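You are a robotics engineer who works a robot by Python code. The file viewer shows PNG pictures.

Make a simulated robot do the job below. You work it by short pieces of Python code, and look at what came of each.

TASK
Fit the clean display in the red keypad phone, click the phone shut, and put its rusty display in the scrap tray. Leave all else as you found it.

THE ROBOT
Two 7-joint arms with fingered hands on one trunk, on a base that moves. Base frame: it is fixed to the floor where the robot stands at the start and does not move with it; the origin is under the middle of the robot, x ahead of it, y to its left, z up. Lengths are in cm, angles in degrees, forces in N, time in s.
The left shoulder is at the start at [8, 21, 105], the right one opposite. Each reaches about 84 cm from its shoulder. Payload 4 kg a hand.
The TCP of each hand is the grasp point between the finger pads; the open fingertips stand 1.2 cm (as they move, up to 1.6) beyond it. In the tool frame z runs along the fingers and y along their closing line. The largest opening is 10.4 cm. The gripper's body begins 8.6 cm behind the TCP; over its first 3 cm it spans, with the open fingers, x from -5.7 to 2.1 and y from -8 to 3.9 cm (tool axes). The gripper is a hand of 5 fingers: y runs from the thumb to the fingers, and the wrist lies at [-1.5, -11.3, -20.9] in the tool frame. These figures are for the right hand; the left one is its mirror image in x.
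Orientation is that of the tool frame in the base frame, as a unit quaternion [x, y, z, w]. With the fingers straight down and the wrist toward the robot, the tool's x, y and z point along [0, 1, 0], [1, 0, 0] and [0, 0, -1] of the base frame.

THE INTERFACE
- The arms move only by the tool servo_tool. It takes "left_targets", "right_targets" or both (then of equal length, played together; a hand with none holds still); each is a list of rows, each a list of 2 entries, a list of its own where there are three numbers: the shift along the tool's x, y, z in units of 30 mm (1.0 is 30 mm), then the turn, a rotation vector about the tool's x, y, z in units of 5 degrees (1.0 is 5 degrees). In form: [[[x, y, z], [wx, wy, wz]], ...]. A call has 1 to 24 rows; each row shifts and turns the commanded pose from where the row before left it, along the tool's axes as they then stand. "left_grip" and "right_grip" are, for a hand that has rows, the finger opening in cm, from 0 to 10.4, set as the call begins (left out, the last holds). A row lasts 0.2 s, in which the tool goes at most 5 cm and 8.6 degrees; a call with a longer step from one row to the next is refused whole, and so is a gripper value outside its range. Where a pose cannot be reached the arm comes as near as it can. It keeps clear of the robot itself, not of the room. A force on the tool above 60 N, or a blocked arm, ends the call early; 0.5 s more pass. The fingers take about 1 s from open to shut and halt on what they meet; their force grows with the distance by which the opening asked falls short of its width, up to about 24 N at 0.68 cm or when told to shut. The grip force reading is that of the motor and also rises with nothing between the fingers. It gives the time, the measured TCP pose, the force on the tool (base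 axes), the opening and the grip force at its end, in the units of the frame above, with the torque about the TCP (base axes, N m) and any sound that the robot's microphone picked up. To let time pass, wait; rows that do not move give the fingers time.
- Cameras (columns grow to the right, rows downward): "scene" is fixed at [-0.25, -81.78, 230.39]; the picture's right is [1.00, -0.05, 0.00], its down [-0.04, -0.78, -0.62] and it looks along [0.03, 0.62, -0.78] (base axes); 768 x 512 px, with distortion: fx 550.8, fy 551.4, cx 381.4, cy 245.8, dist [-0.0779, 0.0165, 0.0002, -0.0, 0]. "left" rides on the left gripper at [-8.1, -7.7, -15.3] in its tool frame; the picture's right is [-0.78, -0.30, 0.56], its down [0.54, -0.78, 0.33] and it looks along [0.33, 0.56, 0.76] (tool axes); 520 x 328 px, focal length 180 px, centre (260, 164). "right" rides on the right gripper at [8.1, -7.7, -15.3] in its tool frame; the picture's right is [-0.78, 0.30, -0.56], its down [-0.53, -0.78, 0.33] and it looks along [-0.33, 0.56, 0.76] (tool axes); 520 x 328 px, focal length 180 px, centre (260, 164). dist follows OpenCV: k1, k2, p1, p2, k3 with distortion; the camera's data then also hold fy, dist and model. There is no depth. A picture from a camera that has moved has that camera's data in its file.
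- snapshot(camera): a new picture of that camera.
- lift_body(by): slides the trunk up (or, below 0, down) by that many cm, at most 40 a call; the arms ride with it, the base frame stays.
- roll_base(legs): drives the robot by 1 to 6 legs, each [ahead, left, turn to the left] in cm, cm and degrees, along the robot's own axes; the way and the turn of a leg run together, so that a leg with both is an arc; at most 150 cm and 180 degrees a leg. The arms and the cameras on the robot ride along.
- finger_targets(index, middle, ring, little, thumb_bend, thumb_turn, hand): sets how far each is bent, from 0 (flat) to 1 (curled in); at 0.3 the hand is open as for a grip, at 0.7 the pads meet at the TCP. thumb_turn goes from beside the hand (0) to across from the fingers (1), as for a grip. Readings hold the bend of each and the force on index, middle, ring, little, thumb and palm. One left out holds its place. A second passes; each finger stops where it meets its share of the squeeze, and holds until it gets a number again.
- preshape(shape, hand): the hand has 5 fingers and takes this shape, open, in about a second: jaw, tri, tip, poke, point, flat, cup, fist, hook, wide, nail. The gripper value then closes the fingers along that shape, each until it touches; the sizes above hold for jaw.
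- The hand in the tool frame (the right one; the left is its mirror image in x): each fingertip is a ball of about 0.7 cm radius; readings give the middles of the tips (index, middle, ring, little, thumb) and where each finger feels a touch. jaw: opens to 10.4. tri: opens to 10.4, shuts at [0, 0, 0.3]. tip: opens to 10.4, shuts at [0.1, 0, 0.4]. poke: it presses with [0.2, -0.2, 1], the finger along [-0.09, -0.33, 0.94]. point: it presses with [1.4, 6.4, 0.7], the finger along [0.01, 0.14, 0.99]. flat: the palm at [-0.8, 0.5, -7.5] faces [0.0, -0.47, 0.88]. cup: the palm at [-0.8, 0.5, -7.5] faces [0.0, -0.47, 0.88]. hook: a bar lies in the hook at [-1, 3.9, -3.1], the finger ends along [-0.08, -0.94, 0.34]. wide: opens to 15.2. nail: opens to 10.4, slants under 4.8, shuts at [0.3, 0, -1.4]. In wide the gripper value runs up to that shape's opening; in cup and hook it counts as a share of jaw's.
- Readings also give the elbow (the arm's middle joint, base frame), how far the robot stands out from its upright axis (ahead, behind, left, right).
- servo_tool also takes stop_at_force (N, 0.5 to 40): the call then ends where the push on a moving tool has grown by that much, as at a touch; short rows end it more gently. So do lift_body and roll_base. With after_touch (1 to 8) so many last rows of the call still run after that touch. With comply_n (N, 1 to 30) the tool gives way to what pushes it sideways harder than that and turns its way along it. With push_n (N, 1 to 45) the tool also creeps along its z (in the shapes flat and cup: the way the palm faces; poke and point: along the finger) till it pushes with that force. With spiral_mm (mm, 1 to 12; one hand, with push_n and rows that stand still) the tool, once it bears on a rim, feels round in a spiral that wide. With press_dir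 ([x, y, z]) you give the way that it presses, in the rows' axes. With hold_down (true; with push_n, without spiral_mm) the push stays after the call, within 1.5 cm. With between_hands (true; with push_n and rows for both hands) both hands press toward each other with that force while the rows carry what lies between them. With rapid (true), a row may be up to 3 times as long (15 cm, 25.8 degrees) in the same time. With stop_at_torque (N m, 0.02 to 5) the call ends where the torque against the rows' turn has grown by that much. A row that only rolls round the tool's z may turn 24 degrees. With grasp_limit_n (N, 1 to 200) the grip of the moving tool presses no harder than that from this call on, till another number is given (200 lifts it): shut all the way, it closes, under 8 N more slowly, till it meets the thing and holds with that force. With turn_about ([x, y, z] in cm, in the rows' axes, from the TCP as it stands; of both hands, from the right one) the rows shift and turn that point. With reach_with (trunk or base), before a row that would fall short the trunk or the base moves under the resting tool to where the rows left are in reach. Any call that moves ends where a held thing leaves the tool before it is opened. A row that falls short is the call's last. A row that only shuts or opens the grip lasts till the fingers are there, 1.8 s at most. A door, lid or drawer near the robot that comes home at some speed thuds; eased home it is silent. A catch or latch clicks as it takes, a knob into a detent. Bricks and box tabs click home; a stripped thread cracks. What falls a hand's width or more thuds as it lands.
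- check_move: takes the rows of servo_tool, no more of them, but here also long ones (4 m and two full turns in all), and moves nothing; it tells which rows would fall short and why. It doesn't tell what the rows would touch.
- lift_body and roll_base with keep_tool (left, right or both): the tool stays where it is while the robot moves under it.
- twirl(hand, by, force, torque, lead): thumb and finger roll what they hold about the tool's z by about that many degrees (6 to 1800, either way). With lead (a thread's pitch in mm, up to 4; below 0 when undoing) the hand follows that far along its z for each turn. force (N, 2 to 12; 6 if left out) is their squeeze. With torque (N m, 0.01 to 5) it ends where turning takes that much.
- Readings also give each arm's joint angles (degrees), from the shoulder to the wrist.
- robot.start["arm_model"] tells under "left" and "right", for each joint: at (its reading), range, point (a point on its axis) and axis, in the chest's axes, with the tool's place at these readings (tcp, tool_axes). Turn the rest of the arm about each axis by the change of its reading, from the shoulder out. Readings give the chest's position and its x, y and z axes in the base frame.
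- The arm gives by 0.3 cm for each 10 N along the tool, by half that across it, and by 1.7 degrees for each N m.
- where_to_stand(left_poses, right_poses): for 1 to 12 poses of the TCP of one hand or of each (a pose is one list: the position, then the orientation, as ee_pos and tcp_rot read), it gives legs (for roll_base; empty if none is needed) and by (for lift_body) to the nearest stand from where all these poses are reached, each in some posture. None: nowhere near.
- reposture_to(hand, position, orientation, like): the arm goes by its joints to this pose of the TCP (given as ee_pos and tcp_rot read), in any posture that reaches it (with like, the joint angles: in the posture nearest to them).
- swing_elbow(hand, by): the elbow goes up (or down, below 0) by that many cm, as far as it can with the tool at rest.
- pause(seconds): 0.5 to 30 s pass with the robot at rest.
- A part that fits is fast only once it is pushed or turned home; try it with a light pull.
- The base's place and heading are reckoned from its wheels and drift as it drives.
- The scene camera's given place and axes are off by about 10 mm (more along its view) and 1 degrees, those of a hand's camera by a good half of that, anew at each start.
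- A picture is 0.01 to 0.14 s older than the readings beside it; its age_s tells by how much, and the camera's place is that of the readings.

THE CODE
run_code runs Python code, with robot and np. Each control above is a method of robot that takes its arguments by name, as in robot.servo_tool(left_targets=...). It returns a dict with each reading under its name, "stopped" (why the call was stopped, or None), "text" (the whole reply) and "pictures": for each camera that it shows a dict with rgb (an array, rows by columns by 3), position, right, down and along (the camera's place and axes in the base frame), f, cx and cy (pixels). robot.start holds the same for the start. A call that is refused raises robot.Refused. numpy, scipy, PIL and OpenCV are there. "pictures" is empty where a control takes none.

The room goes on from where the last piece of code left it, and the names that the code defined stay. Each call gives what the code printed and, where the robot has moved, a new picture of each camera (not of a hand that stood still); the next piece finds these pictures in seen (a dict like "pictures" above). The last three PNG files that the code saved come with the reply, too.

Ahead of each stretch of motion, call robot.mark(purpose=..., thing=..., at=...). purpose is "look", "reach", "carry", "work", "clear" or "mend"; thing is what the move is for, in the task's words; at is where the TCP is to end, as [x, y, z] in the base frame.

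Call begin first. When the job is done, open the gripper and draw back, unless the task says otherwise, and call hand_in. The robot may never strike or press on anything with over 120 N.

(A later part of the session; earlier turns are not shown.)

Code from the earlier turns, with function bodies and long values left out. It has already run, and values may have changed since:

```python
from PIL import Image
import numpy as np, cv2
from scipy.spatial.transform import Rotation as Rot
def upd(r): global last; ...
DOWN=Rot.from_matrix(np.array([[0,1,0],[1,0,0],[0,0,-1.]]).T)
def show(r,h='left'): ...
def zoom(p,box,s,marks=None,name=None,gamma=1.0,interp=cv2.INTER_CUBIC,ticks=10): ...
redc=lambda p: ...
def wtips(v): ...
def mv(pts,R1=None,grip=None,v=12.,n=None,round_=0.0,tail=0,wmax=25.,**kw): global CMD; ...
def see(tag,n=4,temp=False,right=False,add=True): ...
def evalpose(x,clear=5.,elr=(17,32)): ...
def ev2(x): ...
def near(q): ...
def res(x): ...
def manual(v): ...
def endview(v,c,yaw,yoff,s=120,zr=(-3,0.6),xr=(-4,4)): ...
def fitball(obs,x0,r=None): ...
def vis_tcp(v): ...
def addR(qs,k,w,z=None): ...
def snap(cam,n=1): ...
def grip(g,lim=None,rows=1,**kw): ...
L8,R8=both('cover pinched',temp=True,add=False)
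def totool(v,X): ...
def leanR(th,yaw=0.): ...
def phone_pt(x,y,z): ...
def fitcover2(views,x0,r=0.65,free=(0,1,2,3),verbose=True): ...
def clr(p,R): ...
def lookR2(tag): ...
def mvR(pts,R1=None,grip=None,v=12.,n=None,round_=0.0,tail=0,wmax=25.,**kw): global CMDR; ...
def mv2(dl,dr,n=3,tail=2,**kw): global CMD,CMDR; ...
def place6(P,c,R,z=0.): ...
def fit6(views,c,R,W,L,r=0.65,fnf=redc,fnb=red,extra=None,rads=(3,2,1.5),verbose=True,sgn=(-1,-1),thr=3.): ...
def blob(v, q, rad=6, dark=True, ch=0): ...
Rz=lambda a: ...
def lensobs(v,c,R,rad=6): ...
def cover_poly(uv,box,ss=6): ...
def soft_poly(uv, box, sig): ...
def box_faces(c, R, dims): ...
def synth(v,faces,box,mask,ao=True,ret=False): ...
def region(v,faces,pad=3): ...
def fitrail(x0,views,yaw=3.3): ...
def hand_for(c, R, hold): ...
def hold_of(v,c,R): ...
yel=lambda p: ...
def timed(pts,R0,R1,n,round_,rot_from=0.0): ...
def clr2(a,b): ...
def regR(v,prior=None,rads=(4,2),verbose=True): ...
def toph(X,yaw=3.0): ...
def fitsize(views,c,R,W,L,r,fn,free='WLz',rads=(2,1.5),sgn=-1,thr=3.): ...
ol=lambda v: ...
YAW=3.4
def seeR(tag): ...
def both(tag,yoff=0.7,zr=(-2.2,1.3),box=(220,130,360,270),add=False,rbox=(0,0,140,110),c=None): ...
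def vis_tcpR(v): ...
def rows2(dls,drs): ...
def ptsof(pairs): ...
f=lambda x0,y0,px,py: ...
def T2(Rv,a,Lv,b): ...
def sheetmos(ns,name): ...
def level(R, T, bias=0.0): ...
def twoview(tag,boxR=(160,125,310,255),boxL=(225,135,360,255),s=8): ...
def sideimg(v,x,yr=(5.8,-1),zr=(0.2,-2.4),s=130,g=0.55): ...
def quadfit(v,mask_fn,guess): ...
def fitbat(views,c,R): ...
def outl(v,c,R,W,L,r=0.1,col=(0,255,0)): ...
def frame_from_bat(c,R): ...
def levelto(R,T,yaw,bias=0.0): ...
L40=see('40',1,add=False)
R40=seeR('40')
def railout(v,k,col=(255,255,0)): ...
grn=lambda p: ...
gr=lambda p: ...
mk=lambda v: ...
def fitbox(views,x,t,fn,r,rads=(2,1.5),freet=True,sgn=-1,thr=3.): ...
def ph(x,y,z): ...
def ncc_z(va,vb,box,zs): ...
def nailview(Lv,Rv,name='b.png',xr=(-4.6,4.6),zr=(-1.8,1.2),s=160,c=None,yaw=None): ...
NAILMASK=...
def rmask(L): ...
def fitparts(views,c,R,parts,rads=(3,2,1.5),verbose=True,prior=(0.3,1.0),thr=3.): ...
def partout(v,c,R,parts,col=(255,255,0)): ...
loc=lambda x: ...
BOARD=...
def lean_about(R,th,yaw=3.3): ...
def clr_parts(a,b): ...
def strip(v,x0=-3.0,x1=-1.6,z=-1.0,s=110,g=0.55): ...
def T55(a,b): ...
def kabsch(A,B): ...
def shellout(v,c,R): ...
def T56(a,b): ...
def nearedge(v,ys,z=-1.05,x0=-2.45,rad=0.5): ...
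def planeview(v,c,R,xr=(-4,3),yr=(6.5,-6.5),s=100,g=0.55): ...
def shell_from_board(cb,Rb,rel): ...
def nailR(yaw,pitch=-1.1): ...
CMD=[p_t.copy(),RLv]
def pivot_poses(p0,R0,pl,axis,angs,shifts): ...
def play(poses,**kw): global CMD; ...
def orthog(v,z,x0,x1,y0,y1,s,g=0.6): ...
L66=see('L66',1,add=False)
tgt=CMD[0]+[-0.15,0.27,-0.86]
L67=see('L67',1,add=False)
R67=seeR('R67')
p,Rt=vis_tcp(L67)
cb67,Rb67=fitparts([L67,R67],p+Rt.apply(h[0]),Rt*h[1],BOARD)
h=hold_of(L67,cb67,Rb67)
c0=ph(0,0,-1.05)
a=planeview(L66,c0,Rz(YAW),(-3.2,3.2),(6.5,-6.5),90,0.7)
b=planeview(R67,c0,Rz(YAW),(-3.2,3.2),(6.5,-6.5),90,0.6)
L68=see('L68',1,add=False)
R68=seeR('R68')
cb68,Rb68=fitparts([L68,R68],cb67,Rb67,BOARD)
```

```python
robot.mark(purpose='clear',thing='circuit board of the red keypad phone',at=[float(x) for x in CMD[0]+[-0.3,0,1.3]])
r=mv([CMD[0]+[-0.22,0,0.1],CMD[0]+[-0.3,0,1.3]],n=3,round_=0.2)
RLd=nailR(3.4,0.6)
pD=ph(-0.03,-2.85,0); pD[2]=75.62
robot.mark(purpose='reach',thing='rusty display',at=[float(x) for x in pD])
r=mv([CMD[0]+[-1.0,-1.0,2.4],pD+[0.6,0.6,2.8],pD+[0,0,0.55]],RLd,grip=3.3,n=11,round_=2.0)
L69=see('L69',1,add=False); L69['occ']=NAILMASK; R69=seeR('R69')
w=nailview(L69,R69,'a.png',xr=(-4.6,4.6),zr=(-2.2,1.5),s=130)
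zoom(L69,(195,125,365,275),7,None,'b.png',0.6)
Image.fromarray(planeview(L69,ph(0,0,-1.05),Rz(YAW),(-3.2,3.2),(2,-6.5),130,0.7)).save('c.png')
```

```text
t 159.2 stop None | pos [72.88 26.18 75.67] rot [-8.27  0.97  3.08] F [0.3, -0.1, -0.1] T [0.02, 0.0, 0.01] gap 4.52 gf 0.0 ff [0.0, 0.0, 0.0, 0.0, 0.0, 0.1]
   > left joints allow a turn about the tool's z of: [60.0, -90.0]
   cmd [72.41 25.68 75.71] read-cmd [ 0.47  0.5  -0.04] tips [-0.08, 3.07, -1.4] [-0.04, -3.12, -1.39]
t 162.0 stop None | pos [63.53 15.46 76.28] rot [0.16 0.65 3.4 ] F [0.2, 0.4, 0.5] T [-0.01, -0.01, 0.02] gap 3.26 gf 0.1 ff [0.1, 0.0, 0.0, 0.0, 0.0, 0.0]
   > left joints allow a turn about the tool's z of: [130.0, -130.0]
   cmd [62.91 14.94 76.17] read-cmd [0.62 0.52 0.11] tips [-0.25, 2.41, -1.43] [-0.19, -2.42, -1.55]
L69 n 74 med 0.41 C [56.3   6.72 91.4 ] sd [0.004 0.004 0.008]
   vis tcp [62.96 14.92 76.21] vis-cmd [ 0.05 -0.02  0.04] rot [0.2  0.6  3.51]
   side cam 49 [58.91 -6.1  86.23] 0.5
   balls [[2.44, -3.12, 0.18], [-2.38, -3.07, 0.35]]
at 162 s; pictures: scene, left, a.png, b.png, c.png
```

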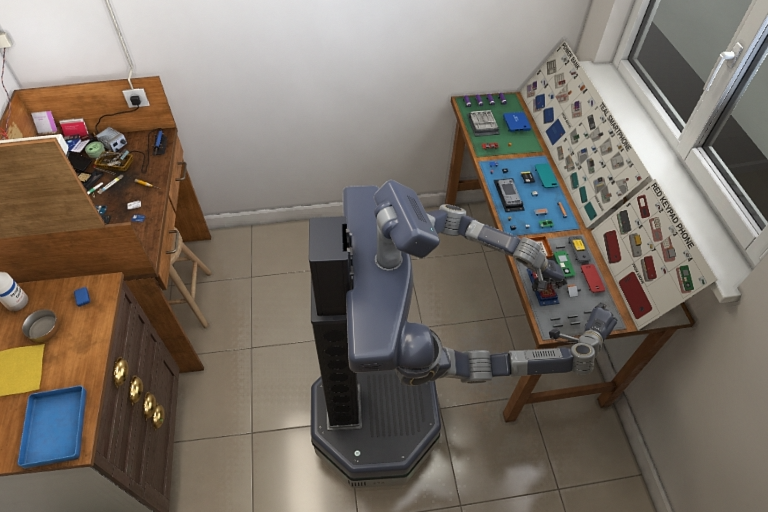

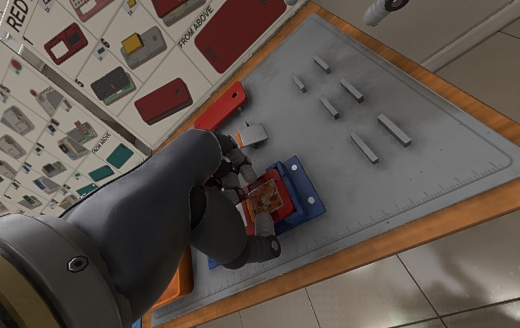

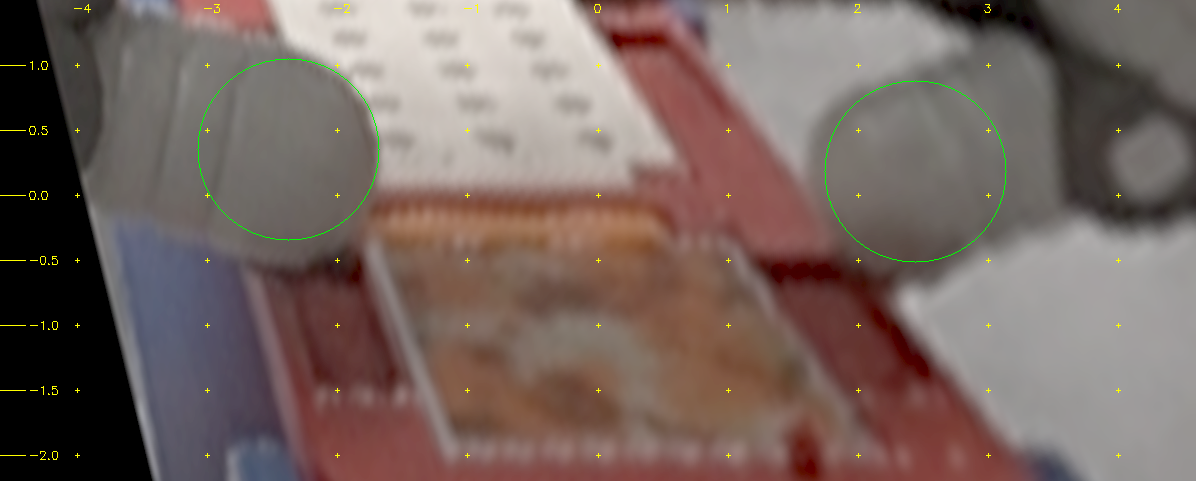

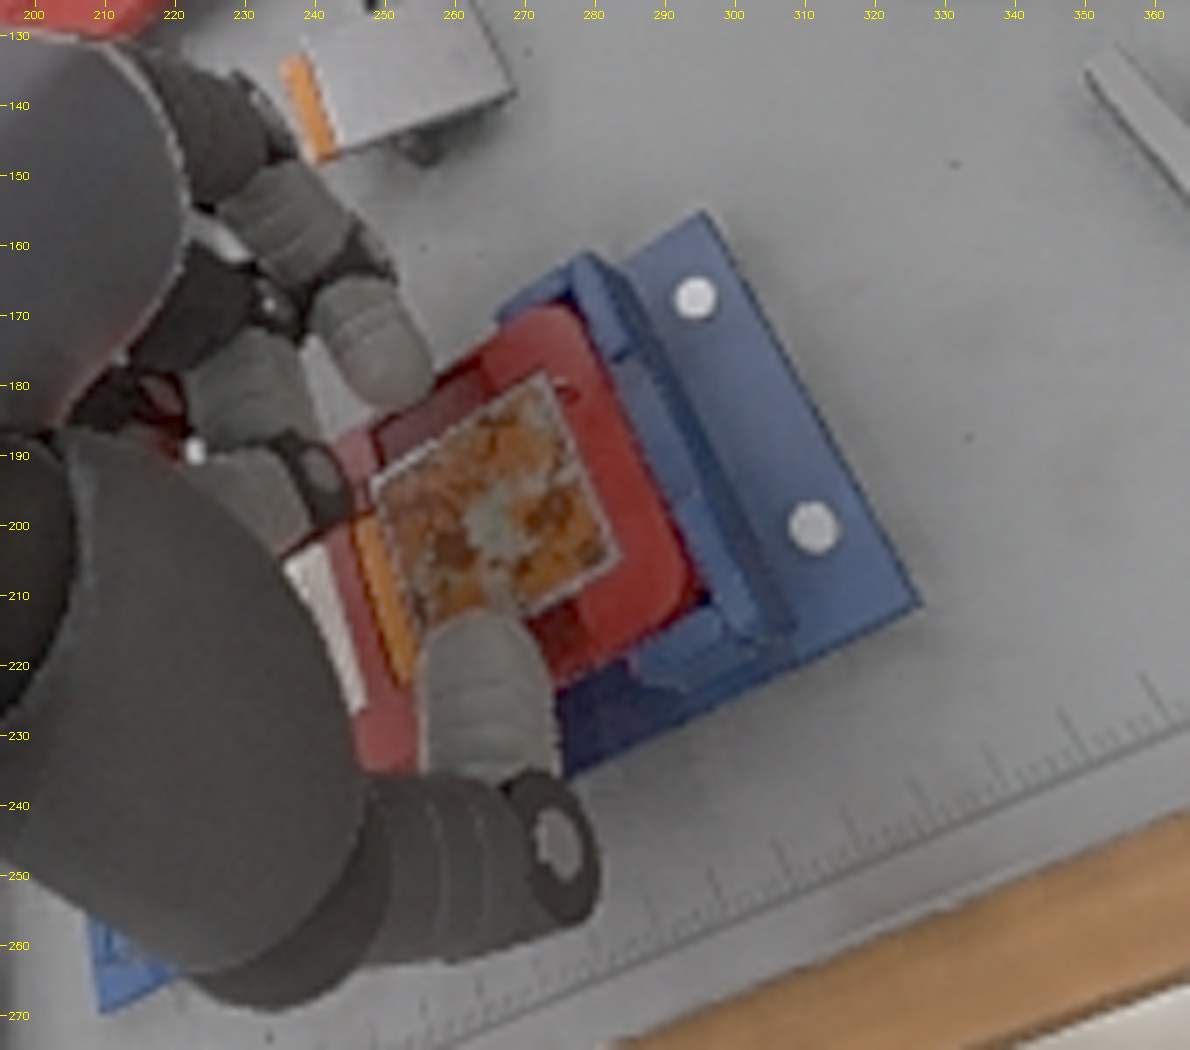

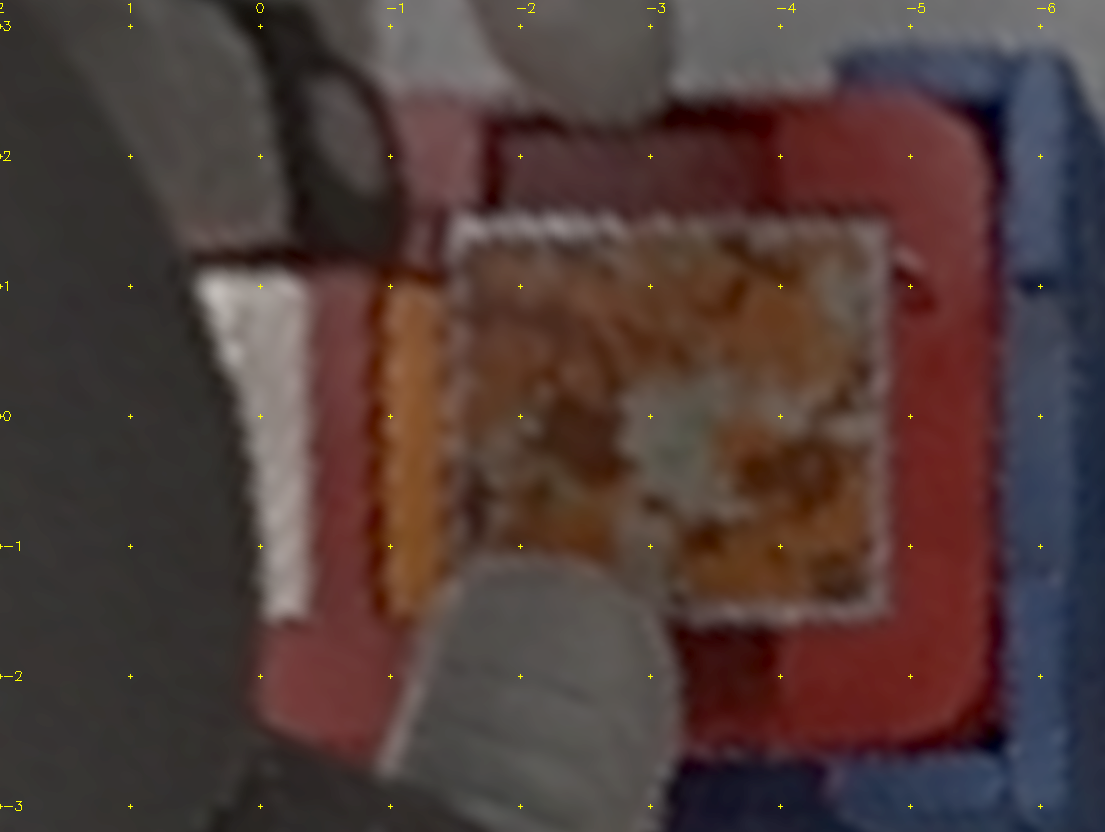

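```python
RLd=nailR(3.3,-0.6)
tgt=CMD[0]+Rz(YAW).apply([-0.03,0.15,-0.88])
robot.mark(purpose='reach',thing='rusty display',at=[float(x) for x in tgt])
r=mv([CMD[0]+Rz(YAW).apply([-0.03,0.15,-0.3]),tgt],RLd,n=5,round_=0.2)
L70=see('L70',1,add=False); L70['occ']=NAILMASK; R70=seeR('R70')
w=nailview(L70,R70,'a.png',xr=(-4.6,4.6),zr=(-2.2,1.5),s=130)
zoom(L70,(225,145,315,245),11,None,'b.png',0.6)
```

```text
t 163.3 stop None | pos [63.23 15.55 75.59] rot [ 0.57 -0.41  3.49] F [-0.9, -1.2, 4.5] T [-0.04, -0.02, 0.02] gap 3.31 gf 0.0 ff [2.1, 0.1, 0.1, 0.0, 1.9, 0.1]
   > left joints allow a turn about the tool's z of: [140.0, -130.0]
   cmd [62.87 15.09 75.29] read-cmd [0.36 0.46 0.3 ] tips [-0.25, 2.41, -1.43] [-0.19, -2.42, -1.55]
L70 n 72 med 0.44 C [55.92  6.76 90.57] sd [0.003 0.004 0.007]
   vis tcp [62.87 15.06 75.56] vis-cmd [-0.   -0.03  0.27] rot [ 0.52 -0.5   3.51]
   side cam 49 [58.86 -6.11 86.26] 0.45
   balls [[2.34, -2.99, -0.42], [-2.5, -2.94, -0.34]]
at 163 s; pictures: scene, left, a.png, b.png
```

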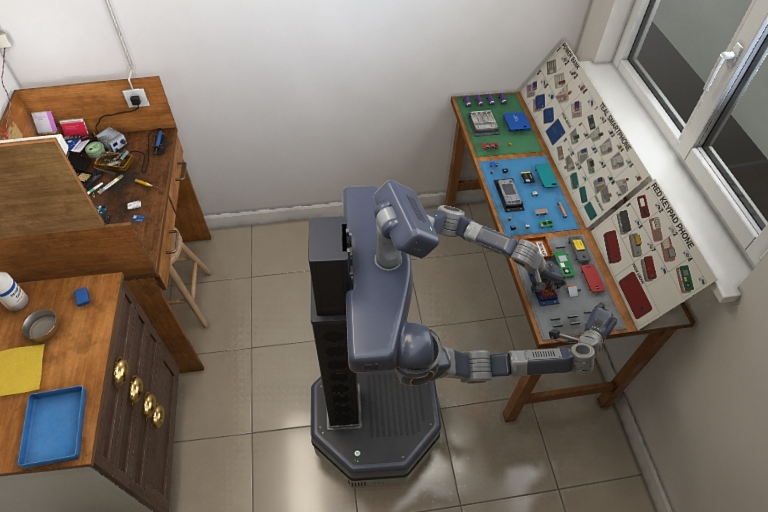

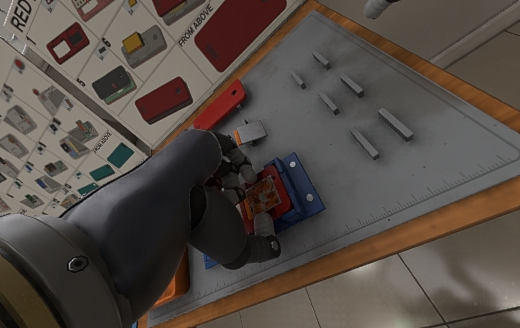

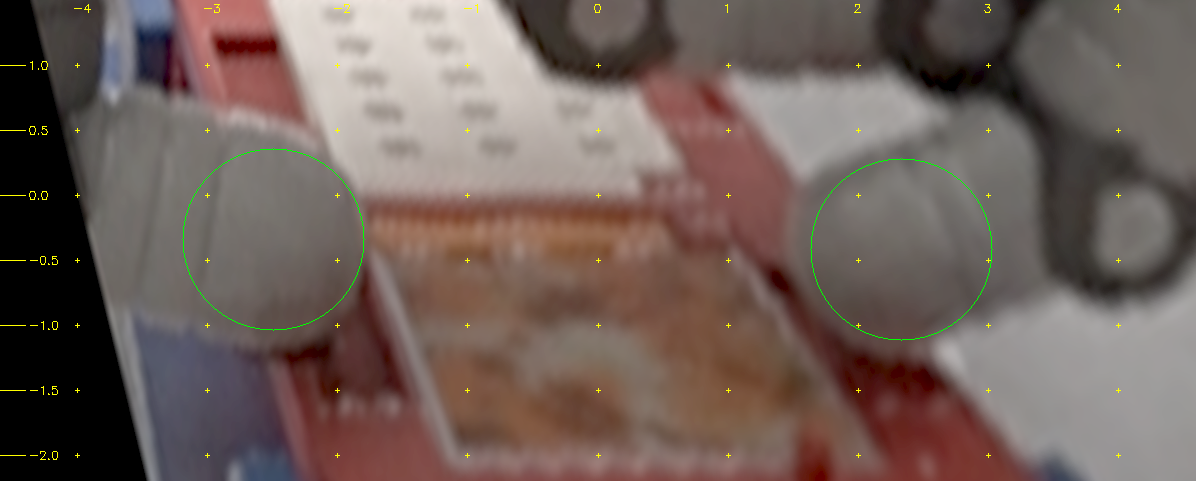

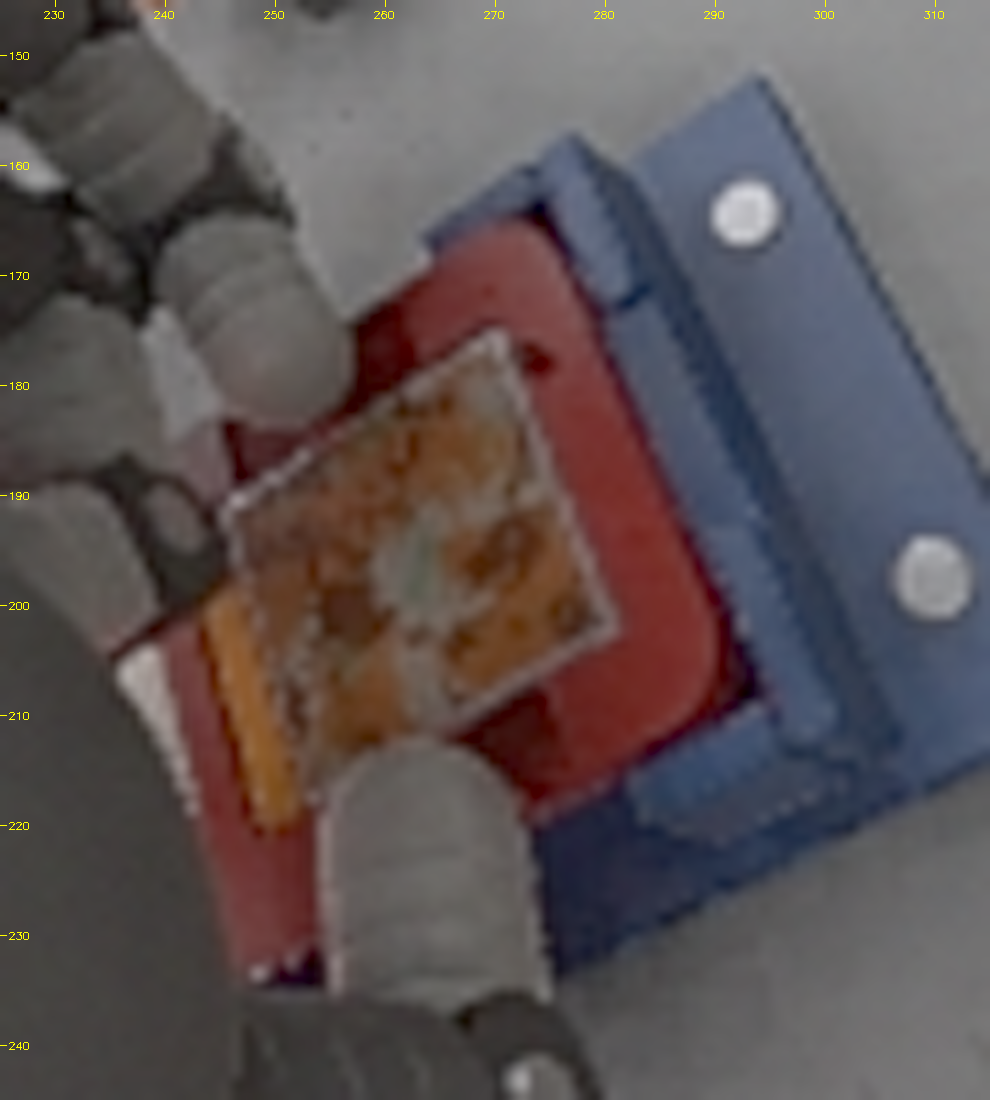

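```python
tgt=CMD[0]+[0.04,0,-0.22]
robot.mark(purpose='reach',thing='rusty display',at=[float(x) for x in tgt])
r=mv([tgt],n=2)
r=grip(2.1,7)
L71=see('L71',1,add=False); L71['occ']=NAILMASK; R71=seeR('R71')
w=nailview(L71,R71,'a.png',xr=(-4.6,4.6),zr=(-2.2,1.5),s=130)
zoom(L71,(225,145,315,245),11,None,'b.png',0.6)
```

```text
t 164.2 stop None | pos [63.34 15.71 75.58] rot [ 0.49 -0.49  3.49] F [-1.2, 1.1, 7.7] T [-0.03, 0.02, 0.01] gap 3.38 gf 0.0 ff [3.3, 0.0, 0.1, 0.0, 4.1, 0.0]
   > left joints allow a turn about the tool's z of: [140.0, -130.0]
   cmd [62.91 15.09 75.07] read-cmd [0.43 0.62 0.51] tips [-0.23, 2.29, -1.41] [-0.22, -2.5, -1.61]
t 164.9 stop None | pos [63.48 15.63 75.55] rot [ 0.57 -0.73  3.4 ] F [-1.0, -0.1, 7.6] T [-0.01, -0.11, -0.03] gap 2.83 gf 4.1 ff [4.7, 0.1, 0.1, 0.0, 2.7, 0.1]
   > left joints allow a turn about the tool's z of: [140.0, -130.0]
   tips [-0.21, 2.12, -1.36] [-0.24, -1.91, -1.62]
L71 n 74 med 0.43 C [56.01  6.8  90.53] sd [0.003 0.004 0.007]
   vis tcp [63.01 15.08 75.53] vis-cmd [ 0.1  -0.01  0.46] rot [ 0.45 -0.67  3.49]
   side cam 49 [58.9  -6.12 86.23] 0.57
   balls [[2.18, -2.94, -0.52], [-1.85, -2.98, -0.31]]
at 165 s; pictures: scene, left, a.png, b.png
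```

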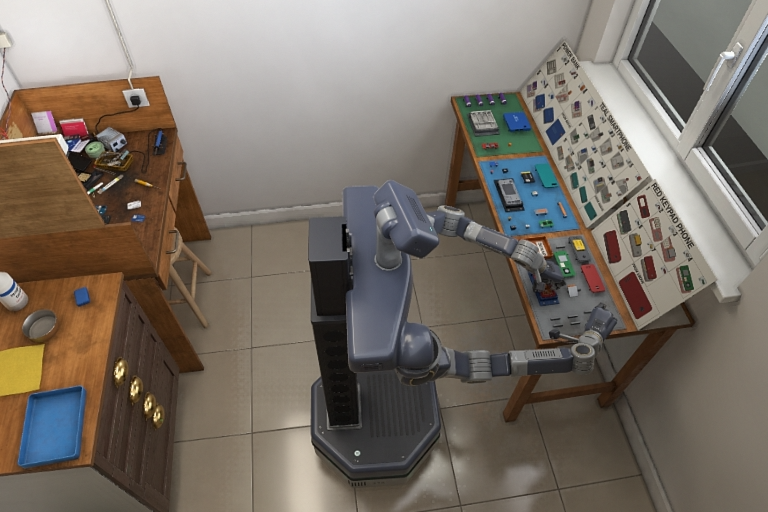

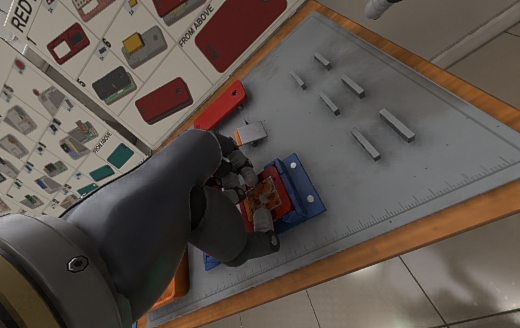

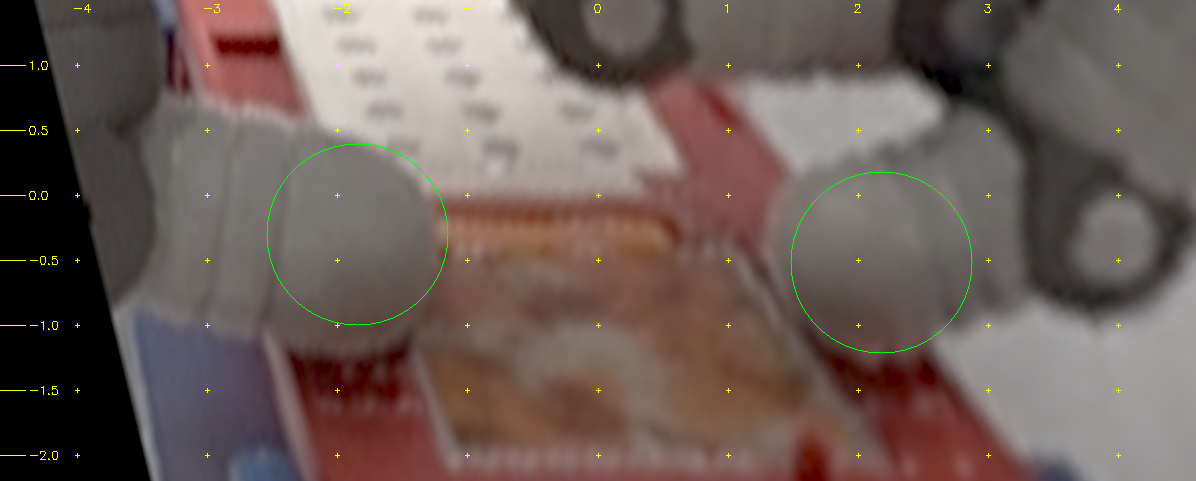

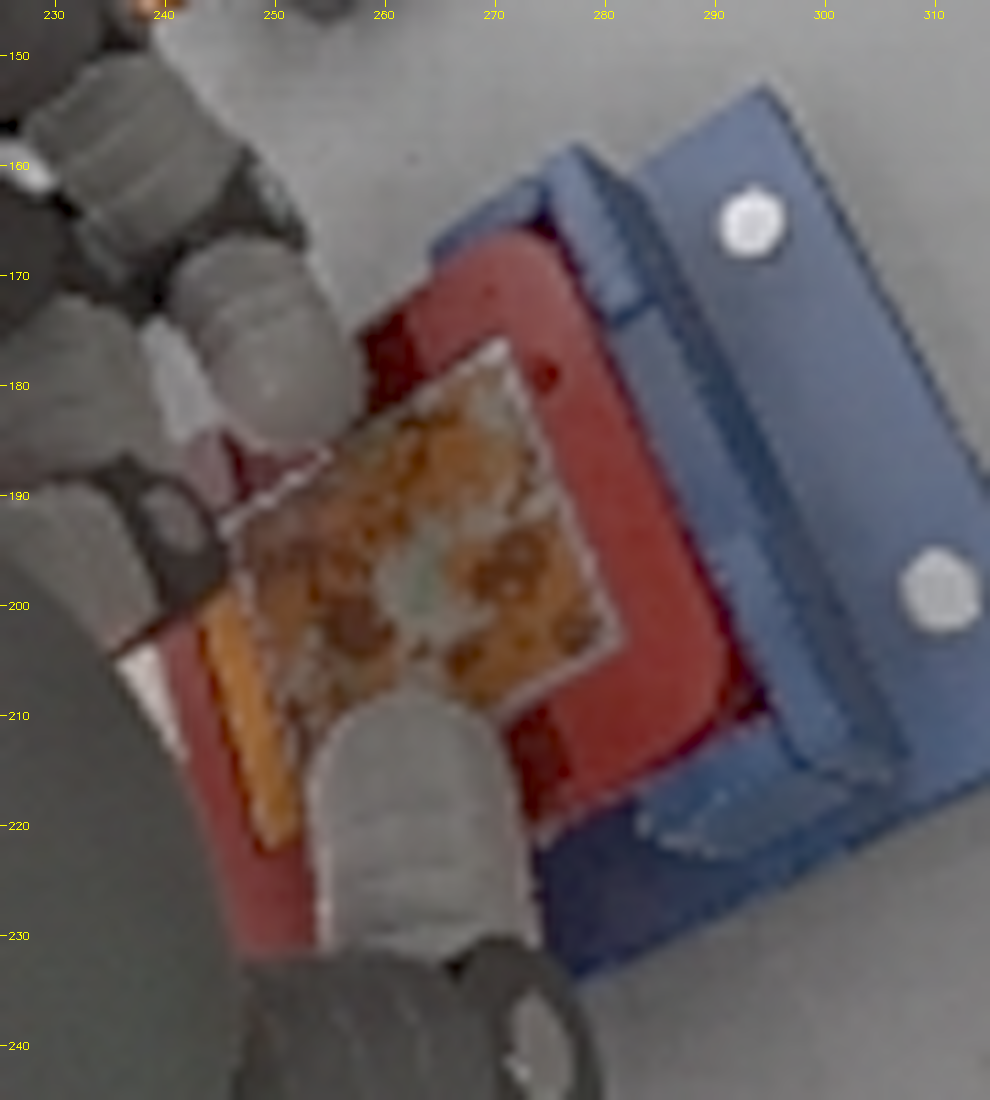

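```python
r=upd(robot.pause(seconds=0.6)); show(r); print(r['left_fingertips']); 
for k in r:
    if k.startswith('left_') and k not in ('left_fingertips',): print(k,r[k])
L72=see('L72',1,add=False); L72['occ']=NAILMASK; R72=seeR('R72')
w=nailview(L72,R72,'a.png',xr=(-4.6,4.6),zr=(-2.2,1.5),s=130)
zoom(L72,(225,145,315,245),11,None,'b.png',0.6)
```

```text
t 165.5 stop None | pos [63.59 15.7  75.56] rot [ 0.49 -0.65  3.65] F [3.5, -0.7, 5.8] T [0.0, 0.03, 0.01] gap 2.41 gf 4.7 ff [6.7, 0.1, 0.1, 0.1, 1.0, 0.1]
[[-0.29, 1.87, -1.44], [0.93, -0.34, -5.17], [2.45, -0.61, -5.9], [3.64, -0.8, -6.59], [-0.18, -1.8, -1.61]]
left_ee_pos [63.59, 15.7, 75.56]
left_tcp_rot [0.684, 0.729, 0.007, 0.001]
left_wrist_force [3.5, -0.7, 5.8]
left_mean force [2.7, 0.36, 6.53]
left_wrist_torque [0.0, 0.03, 0.01]
left_finger_gap 2.41
left_grip_force 4.7
left_shape nail
left_bend [0.72, 0.96, 0.98, 0.99, 0.5, 1.0]
left_finger forces [6.7, 0.1, 0.1, 0.1, 1.0, 0.1]
left_touch [[-0.41, 1.35, -0.75], None, None, None, [-0.19, -1.67, -0.86]]
left_joint angles [36.3, 57.9, -73.0, 89.4, 28.7, -78.1, 46.8]
left_elbow [32.05, 37.55, 87.92]
L72 n 73 med 0.39 C [56.17  6.81 90.45] sd [0.003 0.004 0.007]
   vis tcp [63.17 15.09 75.45] vis-cmd [ 0.26 -0.    0.38] rot [ 0.45 -0.72  3.57]
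   side cam 49 [58.92 -6.11 86.24] 0.53
   balls [[2.09, -3.02, -0.51], [-1.58, -2.92, -0.39]]
at 165 s; pictures: scene, left, a.png, b.png
```

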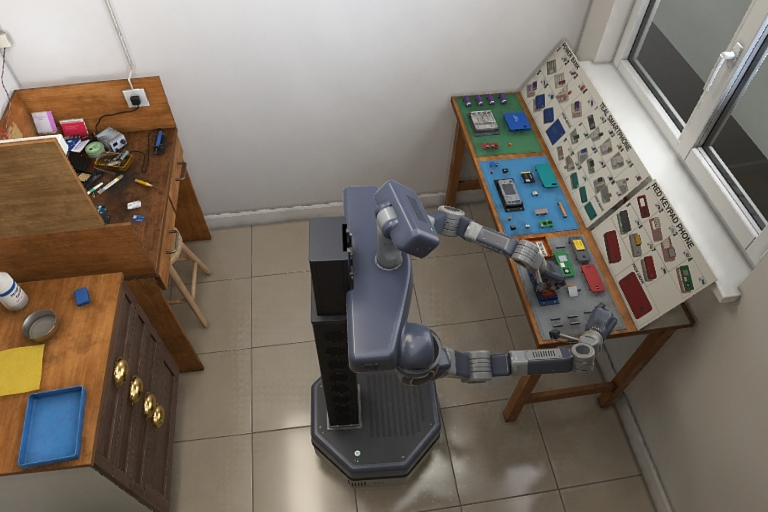

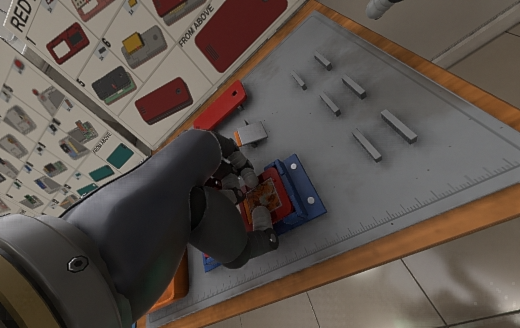

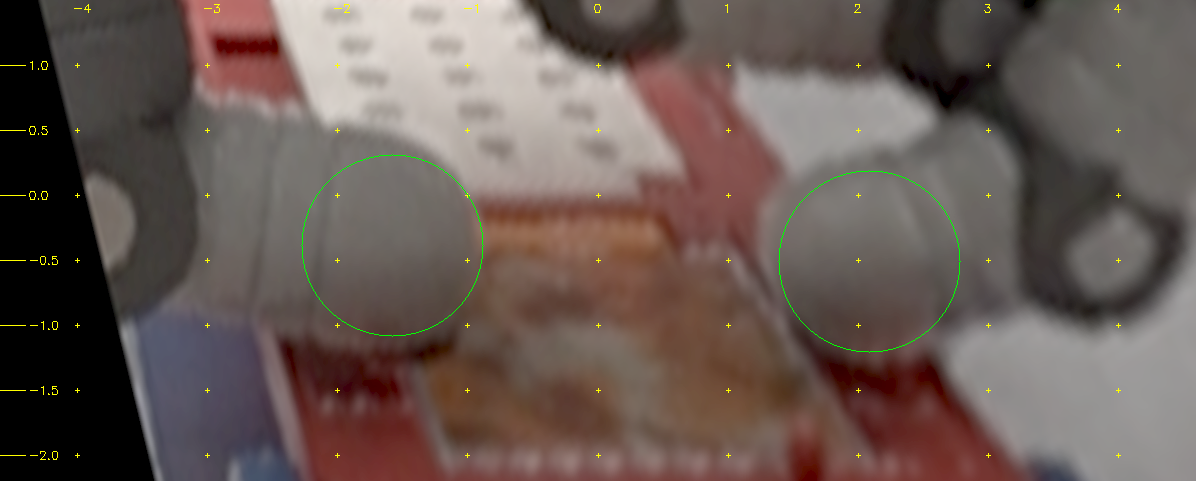

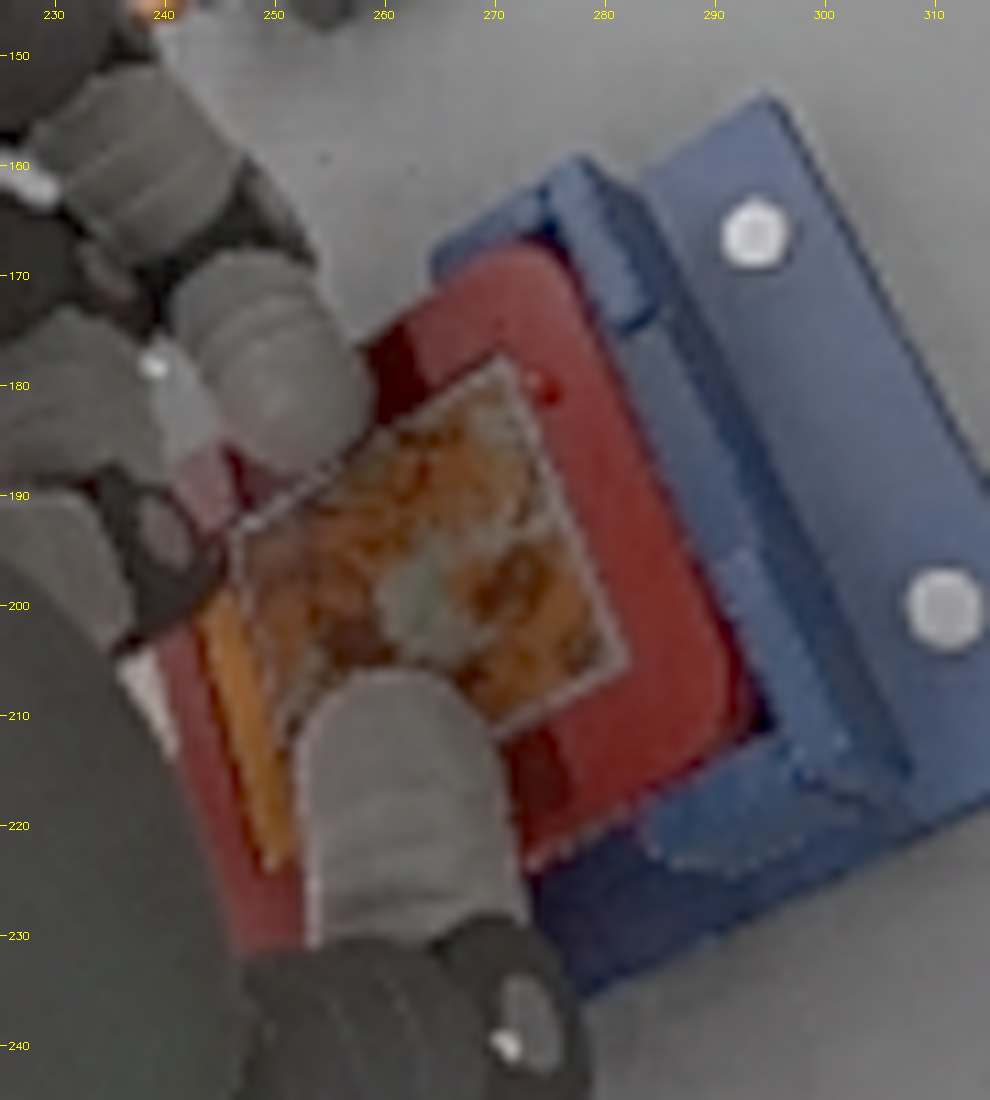

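```python
for k in (5,6,7,8,9,10,11,12,38,39,40,41,44):
    L=globals()['L%d'%k]; R=globals()['R%d'%k]
    print(k,L['gap'],L['tips'][[0,4]].tolist(),np.round(R['position'],1),(L['R']*DOWN.inv()).as_rotvec(degrees=True).round(1))
w=nailview(L40,R40,'a.png',xr=(-5.5,5.5),zr=(-2.5,4),s=110)
w=nailview(L8,R8,'b.png',xr=(-5.5,5.5),zr=(-2.5,4),s=110)
```

```text
5 6.85 [[-0.03, 4.07, 0.09], [0.24, -4.2, -0.07]] [58.7 -6.1 86.1] [ 0.  -0.2  3.2]
6 5.93 [[0.04, 3.69, -0.48], [0.06, -3.8, -0.59]] [58.7 -6.1 86.1] [ 0.  -0.2  3.2]
7 5.5 [[0.04, 3.53, -0.98], [-0.01, -3.52, -0.94]] [58.7 -6.1 86.1] [ 0.  -0.2  3.2]
8 4.37 [[-0.05, 2.98, -1.36], [-0.11, -2.95, -1.43]] [58.7 -6.1 86.1] [ 0.  -0.2  3.2]
9 4.43 [[-0.26, 3.0, -1.47], [-0.11, -2.95, -1.43]] [58.7 -6.1 86.1] [ 0.  -0.2  3.2]
10 4.46 [[-0.11, 3.12, -1.4], [-0.23, -2.95, -1.34]] [58.7 -6.1 86.1] [ 0.  -0.2  3.2]
11 4.46 [[-0.11, 3.12, -1.4], [-0.11, -3.02, -1.48]] [58.7 -6.1 86.1] [ 0.  -0.2  3.2]
12 9.1 [[-0.01, 5.83, 0.18], [-0.07, -5.81, 0.12]] [58.7 -6.1 86.1] [ 0.  -0.2  3.2]
38 4.12 [[-0.27, 2.89, 0.42], [0.01, -2.88, 0.36]] [55.  17.8 93. ] [-33.3  -3.4   2.3]
39 4.09 [[-0.27, 2.89, 0.42], [-0.19, -2.92, 0.26]] [58.8 -6.1 86.1] [-33.4  -3.3   2.1]
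40 5.85 [[0.02, 3.65, 0.44], [-0.07, -3.65, 0.36]] [58.8 -6.1 86.1] [ 0.1 -1.4  4.1]
41 4.45 [[0.04, 2.95, 0.41], [0.05, -3.1, 0.29]] [58.8 -6.1 86.1] [-0.1 -1.5  4.1]
44 5.89 [[0.02, 3.58, 0.43], [0.0, -3.6, 0.31]] [58.8 -6.1 86.1] [0.1 0.1 3.5]
   balls [[3.69, 0.55, -0.74], [-3.61, 0.37, -0.84]]
   balls [[3.04, -0.09, -0.17], [-2.89, -0.15, -0.11]]
at 165 s; pictures: a.png, b.png
```

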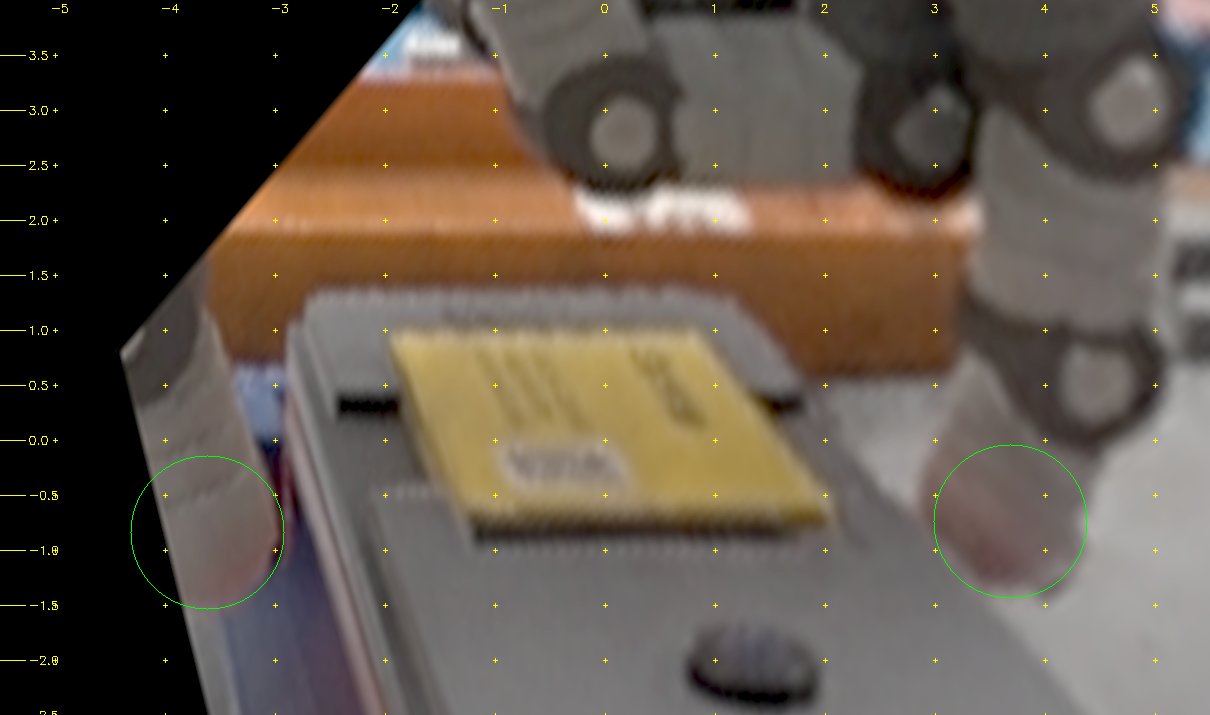

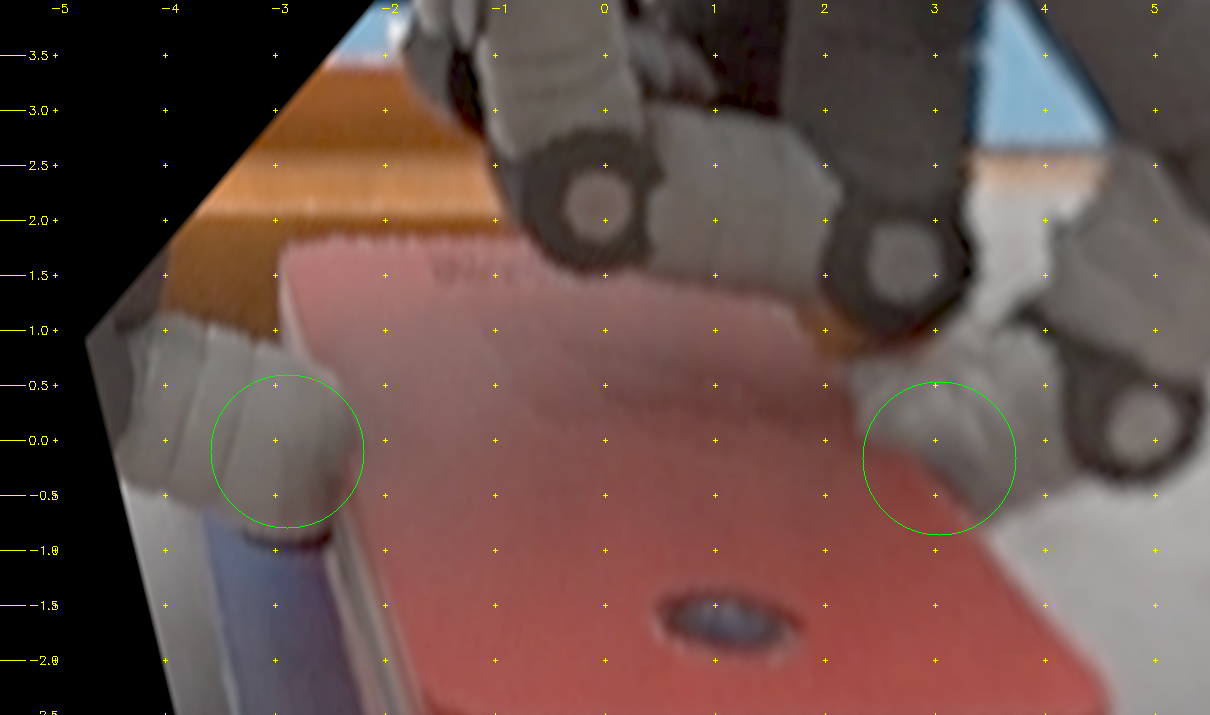

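```python
tgt=CMD[0]+[0,0,0.8]
robot.mark(purpose='work',thing='rusty display',at=[float(x) for x in tgt])
r=mv([tgt],n=4); print(r['left_touch'])
L73=see('L73',1,add=False); L73['occ']=NAILMASK; R73=seeR('R73')
w=nailview(L73,R73,'a.png',xr=(-4.6,4.6),zr=(-3,1.5),s=130)
zoom(L73,(225,145,315,245),11,None,'b.png',0.6)
```

```text
t 166.7 stop stopped in row 4 (left hand): the held thing left the tool; the commanded pose is now the measured one | pos [63.47 15.69 75.72] rot [ 0.65 -0.32  3.65] F [-0.7, -0.6, 0.1] T [-0.01, 0.0, -0.01] gap 2.05 gf 0.1 ff [0.5, 0.1, 0.0, 0.0, 0.0, 0.0]
   > left joints allow a turn about the tool's z of: [140.0, -130.0]
   > stopped in row 4 (left hand): the held thing left the tool; the commanded pose is now the measured one
   cmd [62.91 15.09 75.87] read-cmd [ 0.56  0.6  -0.15] tips [-0.28, 1.82, -1.44] [-0.22, -1.8, -1.49]
[[-0.67, 1.33, -0.64], None, None, None, None]
L73 n 73 med 0.35 C [56.03  6.83 90.67] sd [0.003 0.004 0.007]
   vis tcp [62.94 15.12 75.64] vis-cmd [ 0.03  0.03 -0.23] rot [ 0.51 -0.33  3.49]
   side cam 49 [58.89 -6.09 86.24] 0.43
   balls [[1.82, -2.96, -0.34], [-1.8, -2.91, -0.32]]
at 167 s; pictures: scene, left, a.png, b.png
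```

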